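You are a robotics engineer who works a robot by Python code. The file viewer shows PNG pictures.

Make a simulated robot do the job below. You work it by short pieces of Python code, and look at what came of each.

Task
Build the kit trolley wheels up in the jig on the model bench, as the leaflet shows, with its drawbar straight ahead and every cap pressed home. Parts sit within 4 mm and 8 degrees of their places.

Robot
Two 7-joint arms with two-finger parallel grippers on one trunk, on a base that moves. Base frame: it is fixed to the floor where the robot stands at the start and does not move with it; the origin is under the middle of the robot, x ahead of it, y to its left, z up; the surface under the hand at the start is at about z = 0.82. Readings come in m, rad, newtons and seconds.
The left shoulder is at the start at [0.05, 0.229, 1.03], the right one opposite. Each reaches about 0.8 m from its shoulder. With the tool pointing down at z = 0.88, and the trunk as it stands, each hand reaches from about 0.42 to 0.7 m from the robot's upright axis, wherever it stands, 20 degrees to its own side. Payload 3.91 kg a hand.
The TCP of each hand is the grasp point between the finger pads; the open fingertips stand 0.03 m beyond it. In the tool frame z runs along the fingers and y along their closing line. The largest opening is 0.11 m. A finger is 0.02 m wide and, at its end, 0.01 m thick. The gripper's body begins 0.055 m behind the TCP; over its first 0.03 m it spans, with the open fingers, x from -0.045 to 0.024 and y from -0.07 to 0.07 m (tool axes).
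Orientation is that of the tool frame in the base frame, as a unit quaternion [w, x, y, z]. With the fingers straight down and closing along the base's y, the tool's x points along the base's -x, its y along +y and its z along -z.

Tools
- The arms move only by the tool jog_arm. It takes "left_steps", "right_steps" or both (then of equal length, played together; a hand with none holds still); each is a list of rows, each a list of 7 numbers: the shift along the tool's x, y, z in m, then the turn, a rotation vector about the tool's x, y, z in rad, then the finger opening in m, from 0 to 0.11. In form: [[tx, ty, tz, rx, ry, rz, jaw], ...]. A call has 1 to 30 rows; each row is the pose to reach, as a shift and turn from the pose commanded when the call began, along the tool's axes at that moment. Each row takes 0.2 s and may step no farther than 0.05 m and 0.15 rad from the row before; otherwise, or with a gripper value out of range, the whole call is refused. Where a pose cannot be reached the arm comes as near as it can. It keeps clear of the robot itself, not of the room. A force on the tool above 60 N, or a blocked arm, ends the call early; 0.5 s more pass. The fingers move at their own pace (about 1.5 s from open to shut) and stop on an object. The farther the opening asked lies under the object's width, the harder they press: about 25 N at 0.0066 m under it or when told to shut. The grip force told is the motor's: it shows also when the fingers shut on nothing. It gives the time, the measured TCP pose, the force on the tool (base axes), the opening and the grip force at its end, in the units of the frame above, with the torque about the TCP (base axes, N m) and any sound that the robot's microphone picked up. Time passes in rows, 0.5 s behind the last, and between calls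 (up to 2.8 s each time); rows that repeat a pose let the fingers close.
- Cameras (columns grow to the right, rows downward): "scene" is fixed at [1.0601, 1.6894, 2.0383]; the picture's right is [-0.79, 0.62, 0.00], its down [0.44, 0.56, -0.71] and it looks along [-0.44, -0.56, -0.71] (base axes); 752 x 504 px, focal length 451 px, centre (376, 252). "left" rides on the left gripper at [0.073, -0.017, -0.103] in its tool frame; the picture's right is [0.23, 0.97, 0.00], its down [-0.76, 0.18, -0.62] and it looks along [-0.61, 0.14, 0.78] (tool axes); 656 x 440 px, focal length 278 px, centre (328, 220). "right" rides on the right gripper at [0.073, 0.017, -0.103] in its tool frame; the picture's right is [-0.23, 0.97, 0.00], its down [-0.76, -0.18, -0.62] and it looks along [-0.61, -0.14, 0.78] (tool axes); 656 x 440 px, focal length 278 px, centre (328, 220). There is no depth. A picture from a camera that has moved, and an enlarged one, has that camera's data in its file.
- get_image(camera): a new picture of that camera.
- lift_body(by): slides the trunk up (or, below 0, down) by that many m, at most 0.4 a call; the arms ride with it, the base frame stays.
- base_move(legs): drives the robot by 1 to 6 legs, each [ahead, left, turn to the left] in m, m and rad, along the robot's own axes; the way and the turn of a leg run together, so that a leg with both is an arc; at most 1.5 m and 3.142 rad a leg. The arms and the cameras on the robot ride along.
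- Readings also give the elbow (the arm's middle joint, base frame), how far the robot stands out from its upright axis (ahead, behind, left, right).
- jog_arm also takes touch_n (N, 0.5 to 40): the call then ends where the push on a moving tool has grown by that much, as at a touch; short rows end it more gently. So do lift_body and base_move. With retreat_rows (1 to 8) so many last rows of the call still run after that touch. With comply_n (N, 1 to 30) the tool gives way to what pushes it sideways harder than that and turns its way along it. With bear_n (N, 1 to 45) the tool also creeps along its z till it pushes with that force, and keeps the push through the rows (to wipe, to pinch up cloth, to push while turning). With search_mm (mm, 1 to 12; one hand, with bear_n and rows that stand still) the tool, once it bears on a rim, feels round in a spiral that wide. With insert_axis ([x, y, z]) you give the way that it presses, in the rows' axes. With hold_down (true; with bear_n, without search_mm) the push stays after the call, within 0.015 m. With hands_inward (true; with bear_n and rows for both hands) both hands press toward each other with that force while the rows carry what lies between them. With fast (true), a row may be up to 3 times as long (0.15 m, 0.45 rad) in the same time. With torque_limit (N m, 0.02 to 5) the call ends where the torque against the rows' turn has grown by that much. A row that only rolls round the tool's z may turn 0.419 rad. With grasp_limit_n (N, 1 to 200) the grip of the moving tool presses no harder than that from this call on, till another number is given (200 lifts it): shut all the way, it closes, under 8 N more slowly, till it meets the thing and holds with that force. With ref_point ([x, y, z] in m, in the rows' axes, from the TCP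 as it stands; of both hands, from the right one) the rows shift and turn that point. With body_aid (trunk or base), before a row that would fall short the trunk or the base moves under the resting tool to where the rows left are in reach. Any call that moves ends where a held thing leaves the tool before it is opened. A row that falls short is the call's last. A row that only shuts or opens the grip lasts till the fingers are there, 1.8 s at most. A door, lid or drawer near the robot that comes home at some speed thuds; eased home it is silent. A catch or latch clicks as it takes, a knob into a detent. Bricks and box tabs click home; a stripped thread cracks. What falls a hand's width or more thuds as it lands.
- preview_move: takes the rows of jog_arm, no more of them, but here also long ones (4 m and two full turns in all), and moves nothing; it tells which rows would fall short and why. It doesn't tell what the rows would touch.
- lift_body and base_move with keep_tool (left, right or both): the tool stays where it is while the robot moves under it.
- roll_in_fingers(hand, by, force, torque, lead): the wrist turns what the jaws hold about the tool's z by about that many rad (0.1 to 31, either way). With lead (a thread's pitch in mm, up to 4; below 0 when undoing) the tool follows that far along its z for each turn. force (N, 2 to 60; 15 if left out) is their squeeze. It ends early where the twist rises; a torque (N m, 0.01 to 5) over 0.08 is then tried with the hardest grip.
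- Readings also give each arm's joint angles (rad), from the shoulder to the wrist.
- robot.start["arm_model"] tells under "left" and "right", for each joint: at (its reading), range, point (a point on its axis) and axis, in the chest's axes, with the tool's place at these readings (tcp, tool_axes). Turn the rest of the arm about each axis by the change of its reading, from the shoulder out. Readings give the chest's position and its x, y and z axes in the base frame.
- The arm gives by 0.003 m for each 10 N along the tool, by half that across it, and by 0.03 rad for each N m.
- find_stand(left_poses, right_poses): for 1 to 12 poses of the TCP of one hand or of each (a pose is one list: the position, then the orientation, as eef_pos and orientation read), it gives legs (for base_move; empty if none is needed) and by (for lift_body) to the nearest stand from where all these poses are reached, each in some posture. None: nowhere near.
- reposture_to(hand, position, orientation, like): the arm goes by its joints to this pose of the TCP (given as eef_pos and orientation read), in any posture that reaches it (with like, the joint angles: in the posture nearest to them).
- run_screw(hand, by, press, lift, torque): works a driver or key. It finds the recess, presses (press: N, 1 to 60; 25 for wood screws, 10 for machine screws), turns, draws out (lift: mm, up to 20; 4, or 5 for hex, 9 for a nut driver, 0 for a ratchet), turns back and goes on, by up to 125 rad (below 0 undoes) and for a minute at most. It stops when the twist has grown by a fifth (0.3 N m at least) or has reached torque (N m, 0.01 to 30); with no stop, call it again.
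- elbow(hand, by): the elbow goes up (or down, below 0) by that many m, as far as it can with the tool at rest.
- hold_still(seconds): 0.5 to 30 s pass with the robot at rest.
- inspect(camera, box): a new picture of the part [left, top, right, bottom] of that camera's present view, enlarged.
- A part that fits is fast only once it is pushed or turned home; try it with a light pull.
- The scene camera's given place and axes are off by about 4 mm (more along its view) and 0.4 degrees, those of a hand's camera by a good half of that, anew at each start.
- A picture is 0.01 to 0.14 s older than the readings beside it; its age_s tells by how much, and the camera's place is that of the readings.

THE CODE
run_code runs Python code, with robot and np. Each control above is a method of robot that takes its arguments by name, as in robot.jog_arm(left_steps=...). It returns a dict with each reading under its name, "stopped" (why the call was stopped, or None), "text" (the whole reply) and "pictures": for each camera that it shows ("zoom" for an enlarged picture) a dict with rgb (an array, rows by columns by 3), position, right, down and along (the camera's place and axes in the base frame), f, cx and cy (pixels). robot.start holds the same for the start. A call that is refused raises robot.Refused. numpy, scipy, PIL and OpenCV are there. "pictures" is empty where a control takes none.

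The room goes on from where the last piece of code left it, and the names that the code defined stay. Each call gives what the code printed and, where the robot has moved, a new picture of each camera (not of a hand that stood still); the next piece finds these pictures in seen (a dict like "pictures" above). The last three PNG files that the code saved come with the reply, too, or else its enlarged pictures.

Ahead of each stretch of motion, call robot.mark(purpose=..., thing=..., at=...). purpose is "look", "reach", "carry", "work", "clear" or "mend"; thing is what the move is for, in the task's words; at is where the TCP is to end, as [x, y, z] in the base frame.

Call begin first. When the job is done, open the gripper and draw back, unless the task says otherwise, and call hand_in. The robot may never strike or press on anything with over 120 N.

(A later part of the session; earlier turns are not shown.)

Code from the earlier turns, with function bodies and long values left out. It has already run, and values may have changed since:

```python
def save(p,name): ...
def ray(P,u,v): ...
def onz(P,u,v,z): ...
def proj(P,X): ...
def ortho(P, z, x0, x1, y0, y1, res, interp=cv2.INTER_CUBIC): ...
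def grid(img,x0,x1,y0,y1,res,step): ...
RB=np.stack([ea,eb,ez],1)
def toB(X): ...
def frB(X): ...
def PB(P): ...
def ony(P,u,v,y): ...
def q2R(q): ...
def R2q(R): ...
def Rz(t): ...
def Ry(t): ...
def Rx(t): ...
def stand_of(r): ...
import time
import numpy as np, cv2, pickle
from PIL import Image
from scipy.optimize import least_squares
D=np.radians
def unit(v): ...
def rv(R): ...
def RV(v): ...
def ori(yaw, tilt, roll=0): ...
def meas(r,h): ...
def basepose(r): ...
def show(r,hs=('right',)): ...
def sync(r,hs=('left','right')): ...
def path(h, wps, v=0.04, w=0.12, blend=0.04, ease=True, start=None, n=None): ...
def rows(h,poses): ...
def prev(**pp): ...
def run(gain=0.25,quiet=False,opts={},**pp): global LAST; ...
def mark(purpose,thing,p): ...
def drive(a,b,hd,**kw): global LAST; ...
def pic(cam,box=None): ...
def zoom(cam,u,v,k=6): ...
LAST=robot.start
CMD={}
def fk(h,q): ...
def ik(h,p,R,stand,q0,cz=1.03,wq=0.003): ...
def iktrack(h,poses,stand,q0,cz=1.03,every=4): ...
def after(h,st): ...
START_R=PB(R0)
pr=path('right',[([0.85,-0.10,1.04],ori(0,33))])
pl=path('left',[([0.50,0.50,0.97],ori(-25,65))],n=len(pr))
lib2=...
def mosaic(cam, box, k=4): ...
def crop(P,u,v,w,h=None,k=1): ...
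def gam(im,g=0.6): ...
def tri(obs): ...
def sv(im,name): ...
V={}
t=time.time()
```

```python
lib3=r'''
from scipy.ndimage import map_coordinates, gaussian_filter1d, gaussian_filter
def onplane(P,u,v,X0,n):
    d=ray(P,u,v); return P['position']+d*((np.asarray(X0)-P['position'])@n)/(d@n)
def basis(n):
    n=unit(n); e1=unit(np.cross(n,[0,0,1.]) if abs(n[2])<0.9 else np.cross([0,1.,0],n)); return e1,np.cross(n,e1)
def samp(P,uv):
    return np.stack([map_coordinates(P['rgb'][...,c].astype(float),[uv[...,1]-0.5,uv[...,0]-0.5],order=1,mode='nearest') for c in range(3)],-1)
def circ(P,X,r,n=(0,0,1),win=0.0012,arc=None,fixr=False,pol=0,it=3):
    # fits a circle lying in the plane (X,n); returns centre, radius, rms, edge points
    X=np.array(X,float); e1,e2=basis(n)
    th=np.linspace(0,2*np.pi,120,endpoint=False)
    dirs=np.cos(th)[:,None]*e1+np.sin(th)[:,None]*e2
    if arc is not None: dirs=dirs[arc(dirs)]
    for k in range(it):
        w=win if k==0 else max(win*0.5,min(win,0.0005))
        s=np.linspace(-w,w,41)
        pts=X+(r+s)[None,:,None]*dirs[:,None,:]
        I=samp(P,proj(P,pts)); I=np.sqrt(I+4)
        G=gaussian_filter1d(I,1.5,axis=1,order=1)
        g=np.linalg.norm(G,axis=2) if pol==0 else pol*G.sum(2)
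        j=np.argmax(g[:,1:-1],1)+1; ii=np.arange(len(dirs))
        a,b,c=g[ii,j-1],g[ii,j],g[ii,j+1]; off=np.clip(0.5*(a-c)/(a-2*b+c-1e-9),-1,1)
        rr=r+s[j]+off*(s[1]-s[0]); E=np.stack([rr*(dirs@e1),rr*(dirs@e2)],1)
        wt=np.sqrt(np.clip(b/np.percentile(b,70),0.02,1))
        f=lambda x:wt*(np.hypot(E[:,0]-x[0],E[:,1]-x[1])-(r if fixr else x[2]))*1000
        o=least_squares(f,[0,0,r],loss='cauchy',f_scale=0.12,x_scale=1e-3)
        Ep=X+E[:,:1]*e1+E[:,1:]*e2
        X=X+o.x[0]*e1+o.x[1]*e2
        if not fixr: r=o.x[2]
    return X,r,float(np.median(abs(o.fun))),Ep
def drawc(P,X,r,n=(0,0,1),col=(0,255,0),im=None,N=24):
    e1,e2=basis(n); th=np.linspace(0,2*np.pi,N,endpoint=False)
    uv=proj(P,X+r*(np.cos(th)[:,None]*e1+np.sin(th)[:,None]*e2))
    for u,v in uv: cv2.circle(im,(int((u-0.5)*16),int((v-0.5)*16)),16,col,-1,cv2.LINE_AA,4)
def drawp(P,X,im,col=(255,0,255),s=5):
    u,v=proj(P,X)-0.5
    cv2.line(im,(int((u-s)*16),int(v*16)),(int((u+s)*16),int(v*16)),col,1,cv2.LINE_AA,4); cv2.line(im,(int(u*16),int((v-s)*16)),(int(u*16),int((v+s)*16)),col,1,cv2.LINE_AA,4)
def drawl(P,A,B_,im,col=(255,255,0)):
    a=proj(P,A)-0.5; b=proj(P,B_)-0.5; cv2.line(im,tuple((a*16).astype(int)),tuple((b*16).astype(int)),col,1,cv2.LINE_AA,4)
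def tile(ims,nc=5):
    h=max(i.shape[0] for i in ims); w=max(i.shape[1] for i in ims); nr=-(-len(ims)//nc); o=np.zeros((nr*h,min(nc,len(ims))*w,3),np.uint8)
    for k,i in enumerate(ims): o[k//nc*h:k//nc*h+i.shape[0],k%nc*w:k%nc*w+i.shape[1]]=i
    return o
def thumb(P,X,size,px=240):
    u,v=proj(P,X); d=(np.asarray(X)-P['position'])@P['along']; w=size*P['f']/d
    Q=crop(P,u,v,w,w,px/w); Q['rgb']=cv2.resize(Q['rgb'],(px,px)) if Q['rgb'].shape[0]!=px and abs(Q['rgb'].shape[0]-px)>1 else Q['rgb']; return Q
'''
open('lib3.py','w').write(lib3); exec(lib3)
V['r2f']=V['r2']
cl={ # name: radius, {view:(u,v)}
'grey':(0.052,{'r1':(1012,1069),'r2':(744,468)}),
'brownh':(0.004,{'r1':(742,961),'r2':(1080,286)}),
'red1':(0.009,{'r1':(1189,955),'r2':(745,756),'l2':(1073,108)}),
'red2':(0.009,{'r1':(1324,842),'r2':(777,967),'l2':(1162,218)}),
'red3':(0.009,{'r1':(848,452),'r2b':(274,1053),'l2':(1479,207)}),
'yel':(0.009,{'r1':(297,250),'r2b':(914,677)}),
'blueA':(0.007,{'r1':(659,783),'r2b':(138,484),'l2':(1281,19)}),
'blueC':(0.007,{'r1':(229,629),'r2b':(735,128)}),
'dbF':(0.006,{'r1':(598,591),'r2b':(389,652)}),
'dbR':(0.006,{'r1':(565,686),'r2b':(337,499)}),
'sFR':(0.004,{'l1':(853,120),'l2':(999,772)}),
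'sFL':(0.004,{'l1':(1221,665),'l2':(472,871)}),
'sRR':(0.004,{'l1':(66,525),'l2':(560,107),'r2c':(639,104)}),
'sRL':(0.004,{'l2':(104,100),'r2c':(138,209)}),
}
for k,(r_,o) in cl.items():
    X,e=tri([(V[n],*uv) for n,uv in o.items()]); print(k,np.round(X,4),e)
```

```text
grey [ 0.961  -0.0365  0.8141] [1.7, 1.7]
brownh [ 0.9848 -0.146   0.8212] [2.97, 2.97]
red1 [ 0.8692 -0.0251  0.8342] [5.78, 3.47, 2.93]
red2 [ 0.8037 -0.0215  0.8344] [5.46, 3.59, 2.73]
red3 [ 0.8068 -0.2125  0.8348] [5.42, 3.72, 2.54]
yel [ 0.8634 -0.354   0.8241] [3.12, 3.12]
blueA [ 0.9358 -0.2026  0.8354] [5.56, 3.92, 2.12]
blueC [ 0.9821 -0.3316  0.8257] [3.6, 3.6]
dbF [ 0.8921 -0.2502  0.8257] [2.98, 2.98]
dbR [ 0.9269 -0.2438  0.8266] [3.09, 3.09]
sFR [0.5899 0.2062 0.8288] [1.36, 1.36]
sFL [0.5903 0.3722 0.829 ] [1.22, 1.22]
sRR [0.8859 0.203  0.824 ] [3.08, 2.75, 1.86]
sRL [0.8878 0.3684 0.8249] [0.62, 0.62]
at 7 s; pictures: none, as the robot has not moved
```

```python
lib4=r'''
CAL={'left':np.zeros(6),'right':np.zeros(6),'scene':np.zeros(6)}
DP={}
def vkey(P): return (P['cam'],)+tuple(np.round(P['raw'][0] if 'raw' in P else P['position'],5))
def fixed(P,cal=None,dp=None):
    # camera with the mount correction (and pose correction of this view) applied
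    raw=P.get('raw') or (P['position'],np.stack([P['right'],P['down'],P['along']],1))
    c=CAL[P['cam']] if cal is None else cal
    if dp is None: dp=DP.get(vkey(P),np.zeros(6))
    pos,M=raw; Q=dict(P); Q['raw']=raw
    if P['cam']=='scene':
        pos=pos+c[:3]; M=RV(c[3:])@M
    else:
        tp,tR=P.get('tcp0',P['tcp']); Q['tcp0']=(tp,tR)
        off,Mt=MOUNT[P['cam']]
        tp=tp+dp[:3]; tR=RV(dp[3:])@tR
        pos=tp+tR@(off+c[:3]); M=tR@RV(c[3:])@Mt; Q['tcp']=(tp,tR)
    Q.update(position=pos,right=M[:,0],down=M[:,1],along=M[:,2]); return Q
OBS=[]   # (name, picture, u, v, sigma in base pixels)
TOBS=[]  # (picture, u, v, tool point, sigma): finger corners
def ba(verbose=True,sp=0.0005,sr=0.002):
    from scipy.sparse import lil_matrix
    names=sorted({o[0] for o in OBS}); names=[n for n in names if len({vkey(o[1]) for o in OBS if o[0]==n})>1]
    ob=[o for o in OBS if o[0] in names]
    keys=sorted({vkey(o[1]) for o in ob if o[1]['cam']!='scene'}); cams=['left','right','scene']
    X0=[tri([(fixed(o[1]),o[2],o[3]) for o in ob if o[0]==n])[0] for n in names]
    nk=len(keys); x0=np.r_[np.concatenate([CAL[c] for c in cams]),np.zeros(3),np.concatenate([DP.get(k,np.zeros(6)) for k in keys]),np.ravel(X0)]
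    pics={id(o[1]):o[1] for o in ob}
    def f(x):
        cal={c:x[6*i:6*i+6] for i,c in enumerate(cams)}; fg=x[18:21]; dp=x[21:21+6*nk].reshape(-1,6); X=x[21+6*nk:].reshape(-1,3)
        Q={i:fixed(P,cal[P['cam']],dp[keys.index(vkey(P))] if P['cam']!='scene' else np.zeros(6)) for i,P in pics.items()}
        R_=[]
        for n,P,u,v,s in ob:
            k=P['f']/(450.9 if P['cam']=='scene' else 277.9); e=(proj(Q[id(P)],X[names.index(n)])-[u,v])/k/s
            R_.append(e/np.sqrt(np.sqrt(1+(e@e)/9)))
        for P,u,v,T,s in TOBS:
            q=fixed(P,cal[P['cam']],np.zeros(6)); T=np.array(T)+[np.sign(T[0])*fg[0],np.sign(T[1])*fg[1],fg[2]]
            R_.append((proj(q,q['tcp'][0]+q['tcp'][1]@T)-[u,v])/(P['f']/277.9)/s)
        R_+=[cal['left']/([0.002]*3+[0.004]*3),cal['right']/([0.002]*3+[0.004]*3),cal['scene']/([0.005]*3+[0.007]*3),fg/[0.0015,0.001,0.001],(dp/([sp]*3+[sr]*3)).ravel()]
        return np.concatenate(R_)
    o=least_squares(f,x0,x_scale=1e-3,max_nfev=15); x=o.x
    sd=np.sqrt(np.diag(np.linalg.inv(o.jac.T@o.jac)))
    for i,c in enumerate(cams): CAL[c]=x[6*i:6*i+6]
    for i,k in enumerate(keys): DP[k]=x[21+6*i:27+6*i]
    for i,n in enumerate(names): PT[n]=x[21+6*nk+3*i:24+6*nk+3*i]
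    print('cost',round(o.cost,1),'n',len(o.fun)-len(x),'finger',np.round(x[18:21]*1000,2))
    for i,c in enumerate(cams): print(c,np.round(CAL[c]*1000,2),'+-',np.round(sd[6*i:6*i+6]*1000,2))
    if verbose:
        print('dp max',np.round(np.abs(x[21:21+6*nk].reshape(-1,6)).max(0)*1000,2))
        for i,n in enumerate(names):
            if verbose is True or n in verbose: print('%-8s'%n,np.round(PT[n],4),np.round(sd[21+6*nk+3*i:24+6*nk+3*i]*1000,1),[round(float(np.linalg.norm(o.fun[2*j:2*j+2])),1) for j,q in enumerate(ob) if q[0]==n])
PT={}
'''
open('lib4.py','w').write(lib4); exec(lib4)
MOUNT={}
for h,ps in(('right',[V['r1'],V['r2'],START_R|{'cam':'right'}]),('left',[V['l1'],V['l2']])):
    o=[(P['tcp'][1].T@(P['position']-P['tcp'][0]),P['tcp'][1].T@np.stack([P['right'],P['down'],P['along']],1)) for P in ps]
    for a,b in o: print(h,np.round(a,4),np.round(b.T.ravel(),4))
    Mm=np.mean([b for a,b in o],0); U,_,Vt=np.linalg.svd(Mm); MOUNT[h]=(np.mean([a for a,b in o],0),U@Vt)
ims=[]
FT={}
for h,uvs in(('right',[(234,190),(441,146)]),('left',[(222,148),(425,195)])):
    for i,(u,v) in enumerate(uvs):
        P=zoom(h,u,v,6); FT[h,i]=P; im=gam(P['rgb'],0.55); Q=fixed(P); s=-1 if i==0 else 1
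        for x in(-0.01,0.01):
            X=Q['tcp'][0]+Q['tcp'][1]@[x,s*0.055,0.03]; drawp(Q,X,im); print(h,i,x,np.round(proj(Q,X)))
        ims.append(im)
sv(tile(ims,2),'a.png')
```

```text
right [ 0.0749  0.0197 -0.1019] [-0.2291  0.9734  0.0011 -0.7624 -0.1788 -0.622  -0.6051 -0.1434  0.7831]
right [ 0.0715  0.0167 -0.101 ] [-0.229   0.9734 -0.002  -0.7606 -0.1803 -0.6236 -0.6075 -0.1414  0.7817]
right [ 0.0736  0.0169 -0.1019] [-0.2265  0.974   0.0001 -0.7624 -0.1772 -0.6224 -0.6062 -0.141   0.7827]
left [ 0.0715 -0.0175 -0.1028] [ 0.228   0.9736 -0.0008 -0.762   0.1779 -0.6226 -0.6061  0.1427  0.7825]
left [ 0.0735 -0.0174 -0.103 ] [ 0.227   0.9739  0.0031 -0.7601  0.1792 -0.6246 -0.6089  0.1394  0.7809]
right 0 -0.01 [364. 344.]
right 0 0.01 [272. 173.]
right 1 -0.01 [272. 380.]
right 1 0.01 [271. 171.]
left 0 -0.01 [345. 351.]
left 0 0.01 [346. 140.]
left 1 -0.01 [274. 297.]
left 1 0.01 [365. 126.]
at 7 s; pictures: a.png
```

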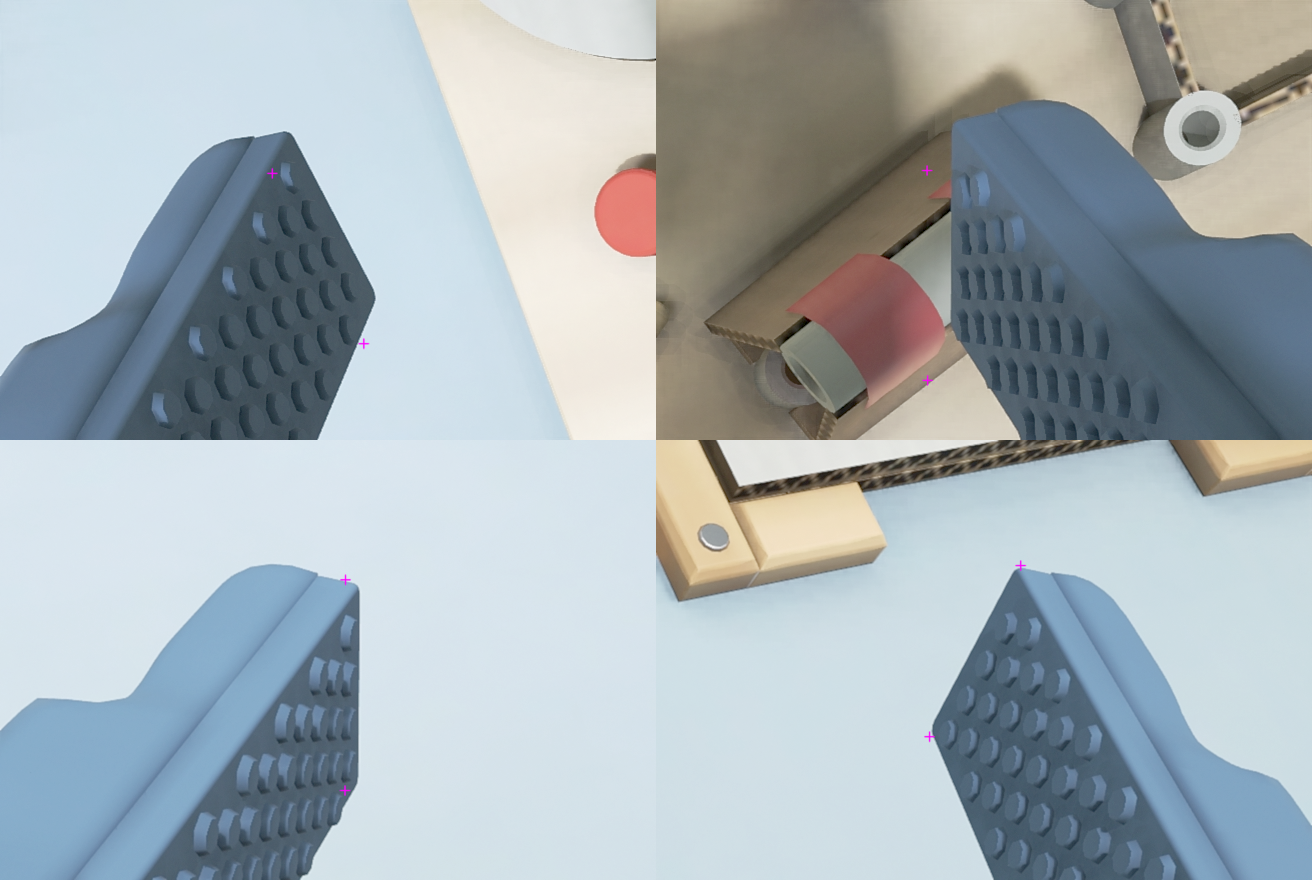

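```python
for i in range(3):
    r=robot.get_image(camera='right'); P=r['pictures']['right']; print(list(r.keys()), r['text'][:300], P['position'],P['along'])
print(V['r2']['position']@RB.T, frB(V['r2b']['position']), seen['right']['position'], LAST['pictures'].keys(), LAST['right_eef_pos'], LAST['right_orientation'])
for k,P in LAST['pictures'].items(): print(k,P['position'],P['along'])
print(LAST['text'])
```

```text
['stopped', 'text', 'taken', 'pictures'] taken [ 0.5424 -0.6684  1.1648] [ 0.0421  0.161  -0.9861]
['stopped', 'text', 'taken', 'pictures'] taken [ 0.5424 -0.6684  1.1648] [ 0.0421  0.161  -0.9861]
['stopped', 'text', 'taken', 'pictures'] taken [ 0.5424 -0.6684  1.1648] [ 0.0421  0.161  -0.9861]
[ 0.5424 -0.6684  1.1648] [ 0.5424 -0.6684  1.1648] [ 0.5424 -0.6684  1.1648] dict_keys([]) [0.551, -0.6527, 1.0412] [0.103, 0.891, -0.353, 0.267]
time_s: 6.5
left_eef_pos: [0.7073, 0.0235, 0.9697]
left_orientation: [0.304, 0.697, -0.474, 0.445]
left_force: [-0.1, -0.2, 0.3]
left_ft_torque: [-0.02, 0.01, 0.0]
left_width: 0.1102
left_grasp_force: 0.1
left_joint angles: [1.459, 0.483, -1.319, 1.33, -0.976, 0.827, -0.824]
left_elbow: [0.3913, 0.3372, 1.0064]
right_eef_pos: [0.551, -0.6527, 1.0412]
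right_orientation: [0.103, 0.891, -0.353, 0.267]
right_force: [-0.7, 0.0, 0.5]
right_ft_torque: [0.01, -0.01, 0.02]
right_width: 0.11
right_grasp_force: 0.0
right_joint angles: [2.745, 0.122, 1.88, 1.794, 0.789, 0.646, -0.717]
right_elbow: [0.3666, -0.324, 1.3089]
left joints allow a turn about the tool's z of: [2.269, -4.887]
right joints allow a turn about the tool's z of: [4.014, -2.618]
trunk travel left (down, up): [-0.25, 0.253]
robot x, y, heading: [0.1375, -0.078, 0.207]
stands out: [0.647, 0.295, 0.426, 0.703]
chest position: [0.1385, -0.079, 1.0298]
chest axes: [[0.9787, 0.2055, 0.0], [-0.2055, 0.9787, 0.0], [0.0, 0.0, 1.0]]
at 7 s; pictures: none, as the robot has not moved
```

```python
def mk(s):
    M=np.array([[-s*0.227,0.9739,0],[-0.762,-s*0.1777,-0.6226],[-0.606,-s*0.1413,0.7827]]).T; U,_,Vt=np.linalg.svd(M)
    return np.array([0.0728,s*0.017,-0.1025]),U@Vt
MOUNT={'right':mk(1),'left':mk(-1)}
def settcp(Q):
    off,Mt=MOUNT[Q['cam']]; M=np.stack([Q['right'],Q['down'],Q['along']],1); U,_,Vt=np.linalg.svd(M@Mt.T); R=U@Vt
    Q['tcp']=(Q['position']-R@off,R); return Q
def pic(cam,box=None):
    P=robot.get_image(camera=cam)['pictures'][cam] if box is None else robot.inspect(camera=cam,box=[int(x) for x in box])['pictures']['zoom']
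    Q=PB(P); Q['cam']=cam
    return Q if cam=='scene' else settcp(Q)
for P in list(V.values())+list(FT.values()): settcp(P)
for h,n,tg in(('right','r2',pr[-1]),('left','l2',pl[-1])):
    p,R=V[n]['tcp']; print(h,np.round((p-tg[0])*1000,2),np.round(rv(R@tg[1].T)*1000,1))
TOBS[:]=[(FT['right',0],289,130,(0.01,-0.055,0.03),0.3),(FT['right',0],376,299,(-0.01,-0.055,0.03),0.3),
 (FT['right',1],952-656,123,(0.01,0.055,0.03),0.3),(FT['right',1],951-656,330,(-0.01,0.055,0.03),0.5),
 (FT['left',0],360,586-440,(0.01,-0.055,0.03),0.3),(FT['left',0],358,783-440,(-0.01,-0.055,0.03),0.5),
 (FT['left',1],1017-656,568-440,(0.01,0.055,0.03),0.3),(FT['left',1],931-656,731-440,(-0.01,0.055,0.03),0.3)]
OBS[:]=[(k,V[n],*uv,0.4) for k,(r_,o) in cl.items() for n,uv in o.items()]
OBS+=[('trayFL',V['r1'],1447,757,0.5),('trayFL',V['l2'],1180,334,0.5),('trayFR',V['r2b'],1028,888,0.5),('trayFR',V['l2'],1663,219,0.5),
('pFR',V['l1'],846,175,0.3),('pFR',V['l2'],962,746,0.3),('pRR',V['l1'],116,542,0.3),('pRR',V['l2'],556,116,0.3),('pRR',V['r2c'],612,143,0.3),('pRL',V['l2'],144,111,0.3),('pRL',V['r2c'],164,236,0.3),
('w1',V['r1'],930,1251,0.4),('w1',V['r2'],579,162,0.4),('w2',V['r1'],724,1163,0.4),('w2',V['r2'],882,14,0.4),
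('pinL',V['l1'],482,763,0.5),('pinL',V['l2'],370,175,0.5),('pinL',V['r2c'],318,395,0.5),('pinR',V['l1'],365,659,0.5),('pinR',V['l2'],491,175,0.5),('pinR',V['r2c'],446,371,0.5)]
ba()
```

```text
right [-2.08  0.53 -0.74] [ 4.7 -2.4 -2.9]
left [0.02 1.39 0.31] [-0.7  0.5 -4.5]
cost 14.2 n 55 finger [-0.4  -0.12  0.14]
left [ 0.07 -0.82 -1.76  1.83 -0.27  0.95] +- [0.69 0.4  0.97 1.74 1.97 1.45]
right [-2.14 -1.37 -0.03  2.4  -5.78  1.18] +- [0.71 0.34 0.99 1.76 2.29 1.36]
scene [-0.  0. -0. -0.  0. -0.] +- [5. 5. 5. 7. 7. 7.]
dp max [0.3  0.2  0.09 1.38 1.23 1.58]
blueA    [ 0.9354 -0.2001  0.836 ] [1.  0.8 1.7] [0.4, 0.3, 0.3]
blueC    [ 0.976  -0.3237  0.8371] [1.4 1.3 2.2] [0.4, 0.2]
brownh   [ 0.9743 -0.144   0.842 ] [1.5 0.7 2.9] [0.1, 0.1]
dbF      [ 0.8883 -0.2441  0.8397] [0.9 0.9 2.1] [0.0, 0.0]
dbR      [ 0.9216 -0.2379  0.8411] [1.1 0.9 2.2] [0.2, 0.1]
grey     [ 0.9489 -0.0423  0.842 ] [1.4 1.  3.3] [0.0, 0.0]
pFR      [0.6007 0.2136 0.8285] [0.7 0.7 1.1] [0.3, 0.3]
pRL      [0.8749 0.3612 0.8282] [1.  0.8 1.1] [0.0, 0.0]
pRR      [0.8742 0.212  0.8279] [0.8 0.7 1.1] [1.5, 2.2, 1.3]
pinL     [0.8232 0.3079 0.8416] [1.  0.7 1.1] [0.9, 0.7, 0.6]
pinR     [0.8232 0.2661 0.8416] [0.9 0.7 1.1] [1.0, 0.7, 0.4]
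red1     [ 0.8689 -0.0232  0.8355] [0.7 0.6 1.4] [0.4, 0.4, 1.0]
red2     [ 0.8038 -0.0195  0.8357] [0.7 0.6 1.3] [0.2, 0.1, 0.4]
red3     [ 0.8068 -0.2097  0.8355] [0.7 0.7 1.6] [0.6, 0.5, 0.3]
sFL      [0.5923 0.3719 0.8264] [0.8 0.7 1.2] [0.1, 0.1]
sFR      [0.5916 0.2043 0.8263] [0.7 0.8 1.2] [0.0, 0.1]
sRL      [0.8842 0.3708 0.8257] [1.1 0.8 1.1] [0.1, 0.1]
sRR      [0.8838 0.2029 0.8258] [0.9 0.7 1.1] [0.5, 0.6, 0.2]
trayFL   [ 0.7577 -0.0059  0.8234] [0.9 1.  1.4] [0.3, 0.4]
trayFR   [ 0.8123 -0.3706  0.8238] [1.  1.7 2.2] [0.3, 0.6]
w1       [ 1.027  -0.021   0.8671] [2.8 1.6 4.3] [0.2, 0.1]
w2       [ 1.0404 -0.1058  0.8667] [2.6 0.8 3.7] [0.3, 0.2]
yel      [ 0.8611 -0.3453  0.8355] [1.  1.2 2. ] [0.1, 0.0]
at 7 s; pictures: none, as the robot has not moved
```

```python
F={k:fixed(P) for k,P in V.items()}
ims=[]
for name,view,r0,win in [('grey','r2',0.052,0.003),('grey','r2',0.004,0.001),('brownh','r2',0.037,0.003),('brownh','r2',0.0042,0.001),('red2','r2',0.0085,0.001),('blueA','r2b',0.0072,0.001),('blueA','r2b',0.0033,0.0008),('blueC','r2b',0.0033,0.0008),('yel','r2b',0.0085,0.001),('dbR','r2b',0.0068,0.001),('dbR','r2b',0.0033,0.0008)]:
    X,r_,e,_=circ(F[view],PT[name],r0,win=win); print(name,np.round(X,4),'dia %.2f'%(2000*r_),round(e,2))
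    Q=thumb(F[view],X,r_*3+0.006); im=Q['rgb'].copy(); drawc(Q,X,r_,im=im); ims.append(im)
sv(tile(ims,6),'a.png')
bb=(0.74,1.1,-0.42,0.06)
o1=ortho(F['r1'],0.8235,*bb,0.0003); sv(grid(o1,*bb,0.0003,0.05),'b.png')
for n,uv in {'bpL':(1007,300),'bpR':(1159,236),'dpL':(1052,389),'dpR':(1176,338)}.items(): print(n,np.round(onz(F['r2'],*uv,0.855),4))
print('king',np.round(onz(F['l2'],642,600,0.828),4),np.round(onz(F['l1'],853,518,0.828),4), 'pins',onz(F['l2'],360,215,0.828),onz(F['l2'],480,214,0.828))
print('axle1',onz(F['r2'],1147,640,0.8265),onz(F['r1'],894,754,0.8265),onz(F['r1'],1302,738,0.8265))
print('axle2',onz(F['r2'],1239,287,0.8265),onz(F['r1'],648,860,0.8265),onz(F['r1'],228,747,0.8265))
print('w4',onz(F['r1'],232,950,0.8667))
```

```text
grey [ 0.9486 -0.0423  0.842 ] dia 103.59 0.02
grey [ 0.9486 -0.0424  0.842 ] dia 8.26 0.07
brownh [ 0.974  -0.1441  0.842 ] dia 71.75 0.03
brownh [ 0.974  -0.1441  0.842 ] dia 8.43 0.04
red2 [ 0.8038 -0.0193  0.8357] dia 17.82 0.06
blueA [ 0.9353 -0.2001  0.836 ] dia 14.99 0.04
blueA [ 0.9351 -0.1999  0.836 ] dia 6.65 0.04
blueC [ 0.9756 -0.3231  0.8371] dia 6.62 0.03
yel [ 0.8611 -0.3453  0.8355] dia 16.96 0.04
dbR [ 0.9215 -0.2378  0.8411] dia 13.11 0.04
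dbR [ 0.9213 -0.2375  0.8411] dia 6.27 0.03
bpL [ 0.9705 -0.1237  0.855 ]
bpR [ 0.9764 -0.1645  0.855 ]
dpL [ 0.9456 -0.1311  0.855 ]
dpR [ 0.9506 -0.1645  0.855 ]
king [0.6641 0.286  0.828 ] [0.6645 0.2881 0.828 ] pins [0.82496893 0.3065984  0.828     ] [0.82446319 0.26379255 0.828     ]
axle1 [ 0.878606   -0.14660074  0.8265    ] [ 0.87936903 -0.14620756  0.8265    ] [ 0.7843398  -0.04843162  0.8265    ]
axle2 [ 0.96909292 -0.18808137  0.8265    ] [ 0.97069545 -0.18831267  0.8265    ] [ 1.02557117 -0.31350156  0.8265    ]
w4 [ 1.06640497 -0.27774522  0.8667    ]
at 7 s; pictures: a.png, b.png
```

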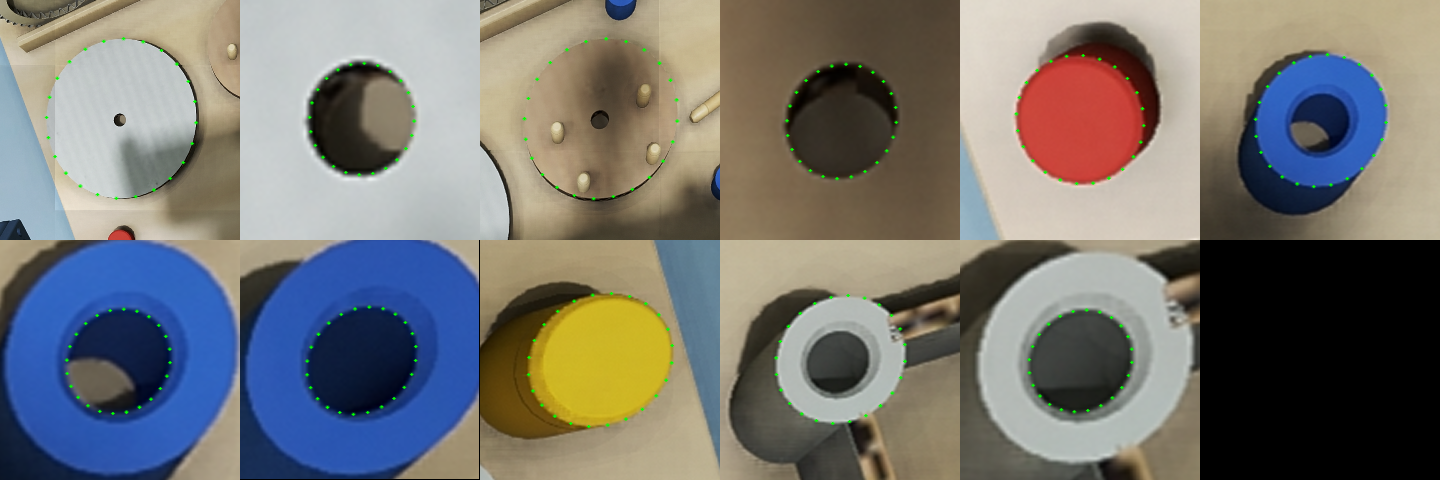

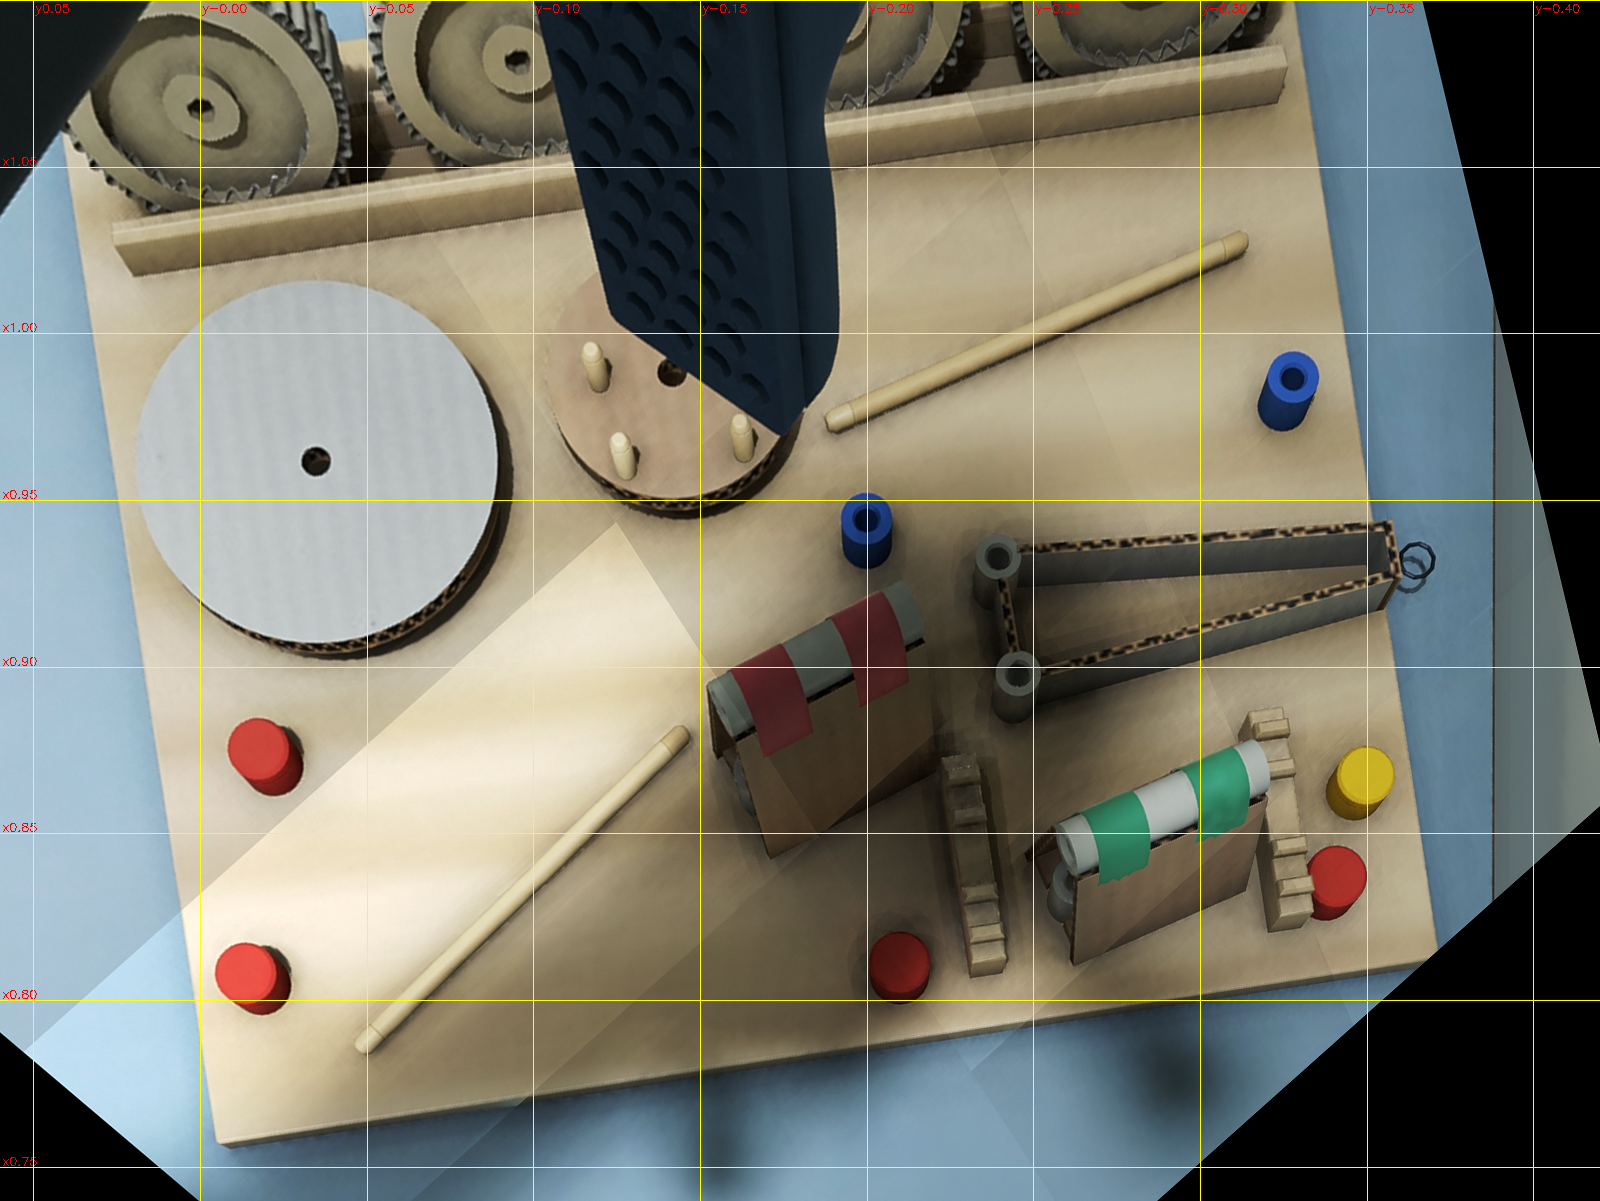

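```python
lib5=r'''
CORN=np.array([-0.0097,0,0.030])
def resync(h,P=None,g=0.7):
    P=P or pic(h); m=P.get('tcp0',P['tcp']); c=CMD[h]
    print('  rest',h,np.round(m[0],4),'off',np.round((m[0]-c[0])*1000,2),np.round(rv(m[1]@c[1].T)*1000,1))
    CMD[h]=[c[0]+g*(m[0]-c[0]),RV(g*rv(m[1]@c[1].T))@c[1]]
def go(h,wps,opts={},quiet=False,**kw): return run(gain=0,opts=opts,quiet=quiet,**{h:path(h,wps,**kw)})
def grip(h,w,n=None,k=1,quiet=False):
    o={} if n is None else {'grasp_limit_n':n}
    return run(gain=0,opts=o,quiet=quiet,**{h:[(CMD[h][0],CMD[h][1],w)]*k})
def hd(yaw): return np.array([np.cos(D(yaw)),np.sin(D(yaw)),0])
def intool(P,X): return P['tcp'][1].T@(np.asarray(X)-P['tcp'][0])
def outtool(P,x): return P['tcp'][0]+P['tcp'][1]@np.asarray(x)
def near(cam,X,size,k=6):
    # sharp mosaic round the point X
    P=fixed(pic(cam)); u,v=proj(P,X); d=(np.asarray(X)-P['position'])@P['along']; w=size*P['f']/d/2
    H,W=P['rgb'].shape[:2]
    return mosaic(cam,[max(u-w,0),max(v-w,0),min(u+w,W),min(v+w,H)],k)
'''
open('lib5.py','w').write(lib5); exec(lib5)
resync('right',g=1); resync('left',g=1)
GREY=np.array([0.9486,-0.0423,0.842])
Rg=ori(-10,28)
pg=GREY+[0,0,-0.007]-0.002*hd(-10)-Rg@CORN
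print(pg)
mark('reach','grey disc',pg)
P_=path('right',[(pg+[0,0,0.035],Rg)],v=0.035); print(prev(right=P_))
r=run(gain=0,right=P_); resync('right')
V['r3']=mosaic('right',[150,0,560,270],4); sv(V['r3'],'a.png')
```

```text
rest right [ 0.8479 -0.0995  1.0393] off [-1.67  0.47 -1.04] [ 3.5 -1.3 -2.8]
  rest left [0.5    0.5014 0.9703] off [-0.02  1.23  0.39] [ 0.   1.  -2.8]
[ 0.94119468 -0.04099424  0.8660423 ]
every row is in reach
t=8.8 stopped: None
  right p [ 0.9404 -0.0415  0.9005] dcmd [-0.8 -0.5 -0.5] [-0.34 -0.05  0.02] F [-0.3  0.6  0.1] T [-0.01 -0.02  0.04] w 0.11 g 0.0
    elbow [0.599 0.068 1.204] q [ 2.24  0.33  2.09  1.45  0.92  0.59 -0.37] chest z 1.0298
   right joints allow a turn about the tool's z of: [3.491, -3.84]
  rest right [ 0.9412 -0.041   0.9008] off [ 0.03 -0.05 -0.23] [-5.8  0.5  1.4]
at 9 s; pictures: scene, right, a.png
```

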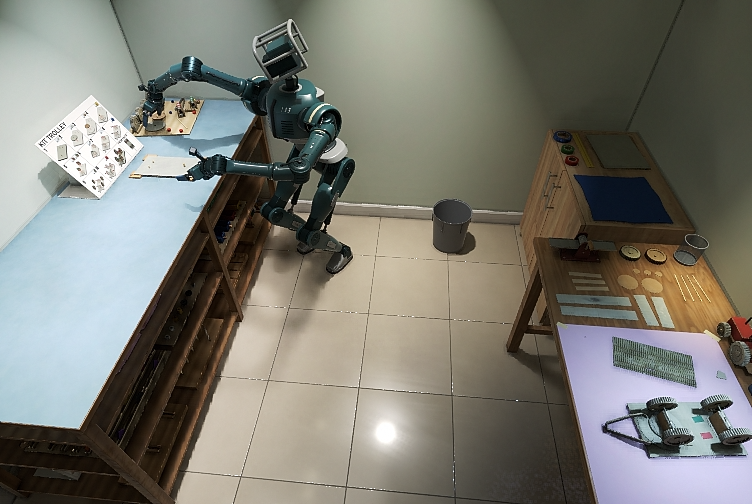

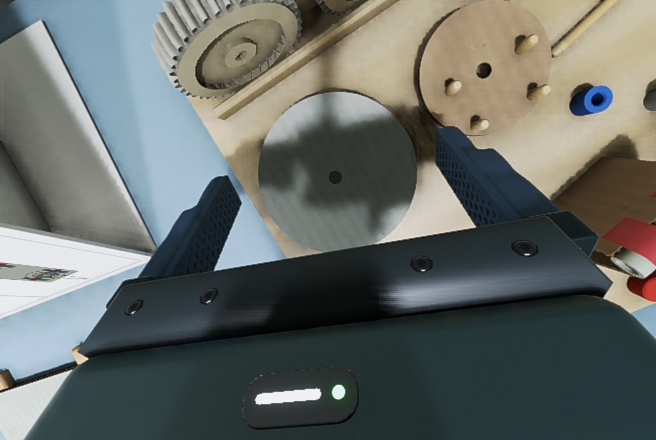

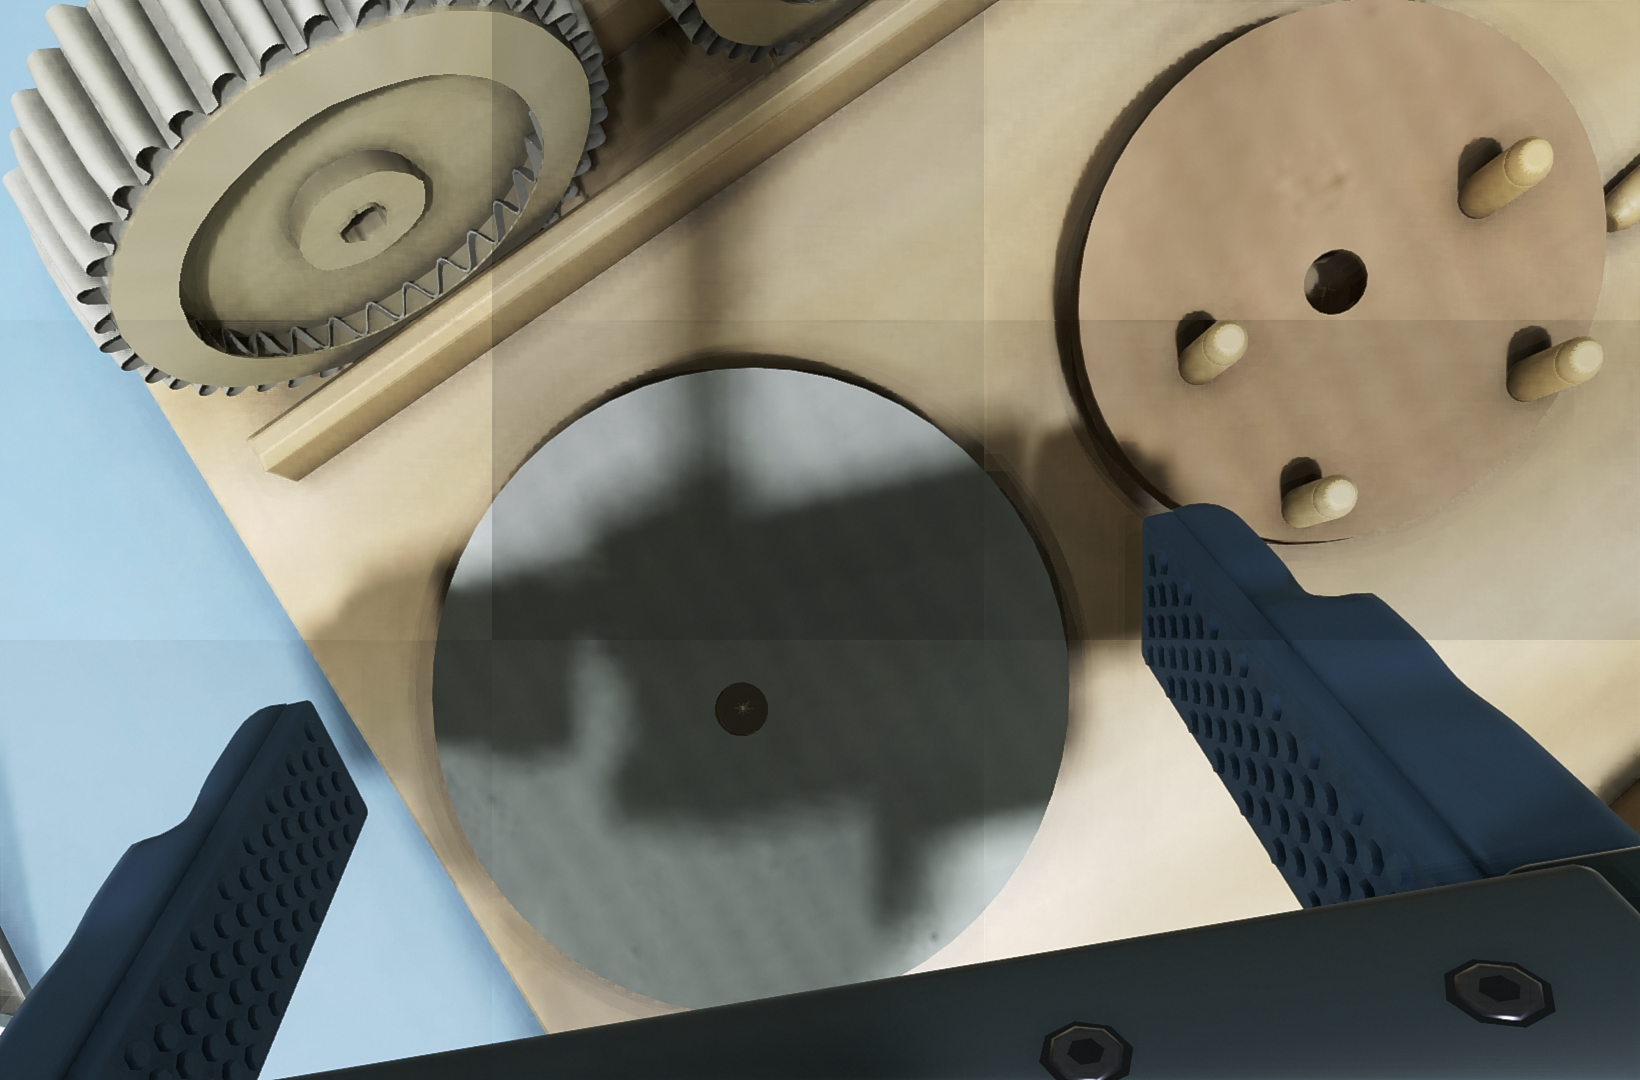

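```python
def addo(name,P,u,v,s=0.3):
    OBS[:]=[o for o in OBS if not(o[0]==name and vkey(o[1])==vkey(P))]; OBS.append((name,P,u,v,s))
TH_=[]
def addc(name,P,r,s=0.15,X0=None,**kw):
    Q=fixed(P); X,r_,e,_=circ(Q,PT[name] if X0 is None else X0,r,**kw); addo(name,P,*proj(Q,X),s)
    T=thumb(Q,X,r_*2.6+0.004); im=gam(T['rgb'],0.7); drawc(T,X,r_,kw.get('n',(0,0,1)),im=im); cv2.putText(im,name,(3,14),0,0.5,(255,255,0),1); TH_.append(im)
    print(name,np.round(X,4),'dia %.2f'%(2000*r_),round(e,2)); return X
def flush(name='a.png',nc=6):
    sv(tile(TH_,nc),name); TH_.clear()
V['r3b']=mosaic('right',[550,50,656,150],6)
for v in('r1','r2','r3'):
    addc('grey',V[v],0.0042,win=0.002); addc('brownh',V[v],0.0042,win=0.002)
for v in('r1','r2b','r3b'): addc('blueA',V[v],0.0075,win=0.0015)
addo('w1',V['r3'],363,222)
for n,a,b in(('bpL',(1007,299),(1227,339)),('bpR',(1160,234),(1535,155)),('dpL',(1052,388),(1338,494)),('dpR',(1177,337),(1586,354))):
    addo(n,V['r2'],*a,0.5); addo(n,V['r3'],*b,0.6)
flush(); ba(['grey','brownh','blueA','w1','bpL','bpR','dpL','dpR','pFR','trayFL'])
print(circ(fixed(V['r3']),PT['grey'],0.052,win=0.002)[:3])
```

```text
grey [ 0.949 -0.042  0.842] dia 7.97 0.07
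brownh [ 0.9746 -0.1442  0.842 ] dia 8.18 0.11
grey [ 0.9486 -0.0423  0.842 ] dia 8.33 0.05
brownh [ 0.974  -0.1441  0.842 ] dia 8.47 0.03
grey [ 0.9499 -0.042   0.842 ] dia 8.64 0.02
brownh [ 0.9755 -0.1443  0.842 ] dia 8.58 0.02
blueA [ 0.9364 -0.2     0.836 ] dia 14.96 0.06
blueA [ 0.9353 -0.2001  0.836 ] dia 14.99 0.03
blueA [ 0.9358 -0.2017  0.836 ] dia 15.10 0.01
cost 18.9 n 67 finger [-0.45 -0.38 -0.17]
left [-0.38 -0.6  -1.53  2.57  0.62  1.22] +- [0.66 0.38 0.96 1.69 1.9  1.43]
right [-2.75 -1.3   0.22  3.21 -3.92  1.5 ] +- [0.65 0.33 0.96 1.67 1.98 1.28]
scene [ 0.  0. -0. -0.  0.  0.] +- [5. 5. 5. 7. 7. 7.]
dp max [0.44 0.24 0.52 1.45 1.21 1.79]
blueA    [ 0.9357 -0.2     0.8369] [0.6 0.5 1.2] [0.9, 0.6, 0.5, 0.2]
bpL      [ 0.9724 -0.1238  0.8522] [0.7 0.7 1.8] [0.1, 0.1]
bpR      [ 0.9785 -0.1653  0.8529] [0.7 0.8 1.6] [0.6, 0.3]
brownh   [ 0.9752 -0.1442  0.8409] [0.6 0.5 1.2] [0.6, 0.4, 0.1]
dpL      [ 0.9471 -0.1313  0.8532] [0.6 0.7 1.7] [0.2, 0.1]
dpR      [ 0.9523 -0.1653  0.8531] [0.6 0.8 1.6] [0.7, 0.4]
grey     [ 0.9495 -0.0419  0.8408] [0.5 0.4 1.3] [0.3, 0.4, 0.1]
pFR      [0.601  0.2136 0.8283] [0.7 0.7 1. ] [0.3, 0.3]
trayFL   [ 0.758  -0.0062  0.8233] [0.8 0.9 1.2] [0.5, 0.6]
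w1       [ 1.0299 -0.0196  0.8634] [1.5 0.8 2.8] [0.1, 0.2, 0.1]
(array([ 0.9496099 , -0.04188551,  0.84082327]), np.float64(0.05198096485913601), 0.023163800894842098)
at 9 s; pictures: a.png
```

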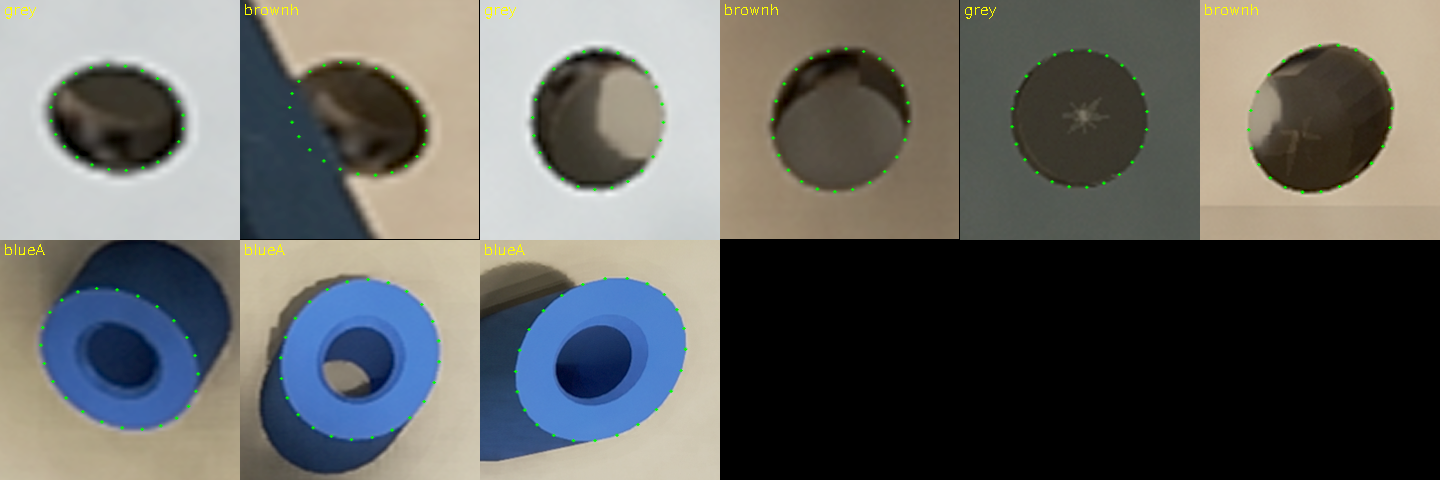

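```python
def here(P):
    Q=fixed(P); CMD[P['cam']]=[Q['tcp'][0].copy(),Q['tcp'][1].copy()]; return Q
here(V['r3'])
pg=PT['grey']+[0,0,-0.0075]-0.002*hd(-10)-Rg@CORN
print(pg,pg-CMD['right'][0])
r=go('right',[(pg,Rg)],v=0.012,opts={'touch_n':5})
if not r['stopped']:
    r=grip('right',0.095,15)
    resync('right')
    V['g1']=mosaic('right',[200,20,480,270],4); sv(V['g1'],'a.png')
```

```text
[ 0.94214041 -0.04060887  0.86436557] [ 0.00115999  0.00045263 -0.03598854]
t=10.7 stopped: None
  right p [ 0.9409 -0.0426  0.8645] dcmd [-1.2 -2.   0.1] [0.19 0.13 0.19] F [ 0.2 -1.1  0.9] T [ 0.    0.   -0.03] w 0.11 g 0.0
    elbow [0.614 0.063 1.186] q [ 2.2   0.38  2.15  1.45  0.96  0.52 -0.41] chest z 1.0298
   right joints allow a turn about the tool's z of: [3.491, -3.84]
t=11.5 stopped: None
  right p [ 0.9408 -0.0426  0.8645] dcmd [-1.3 -2.   0.1] [0.19 0.13 0.19] F [0.4 0.2 0.4] T [ 0.03  0.01 -0.03] w 0.1026 g 14.6
    elbow [0.614 0.063 1.186] q [ 2.2   0.38  2.15  1.45  0.96  0.52 -0.41] chest z 1.0298
   right joints allow a turn about the tool's z of: [3.491, -3.84]
  rest right [ 0.942  -0.0411  0.8645] off [-0.12 -0.54  0.15] [3.8 1.7 1.7]
at 12 s; pictures: scene, right, a.png
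```

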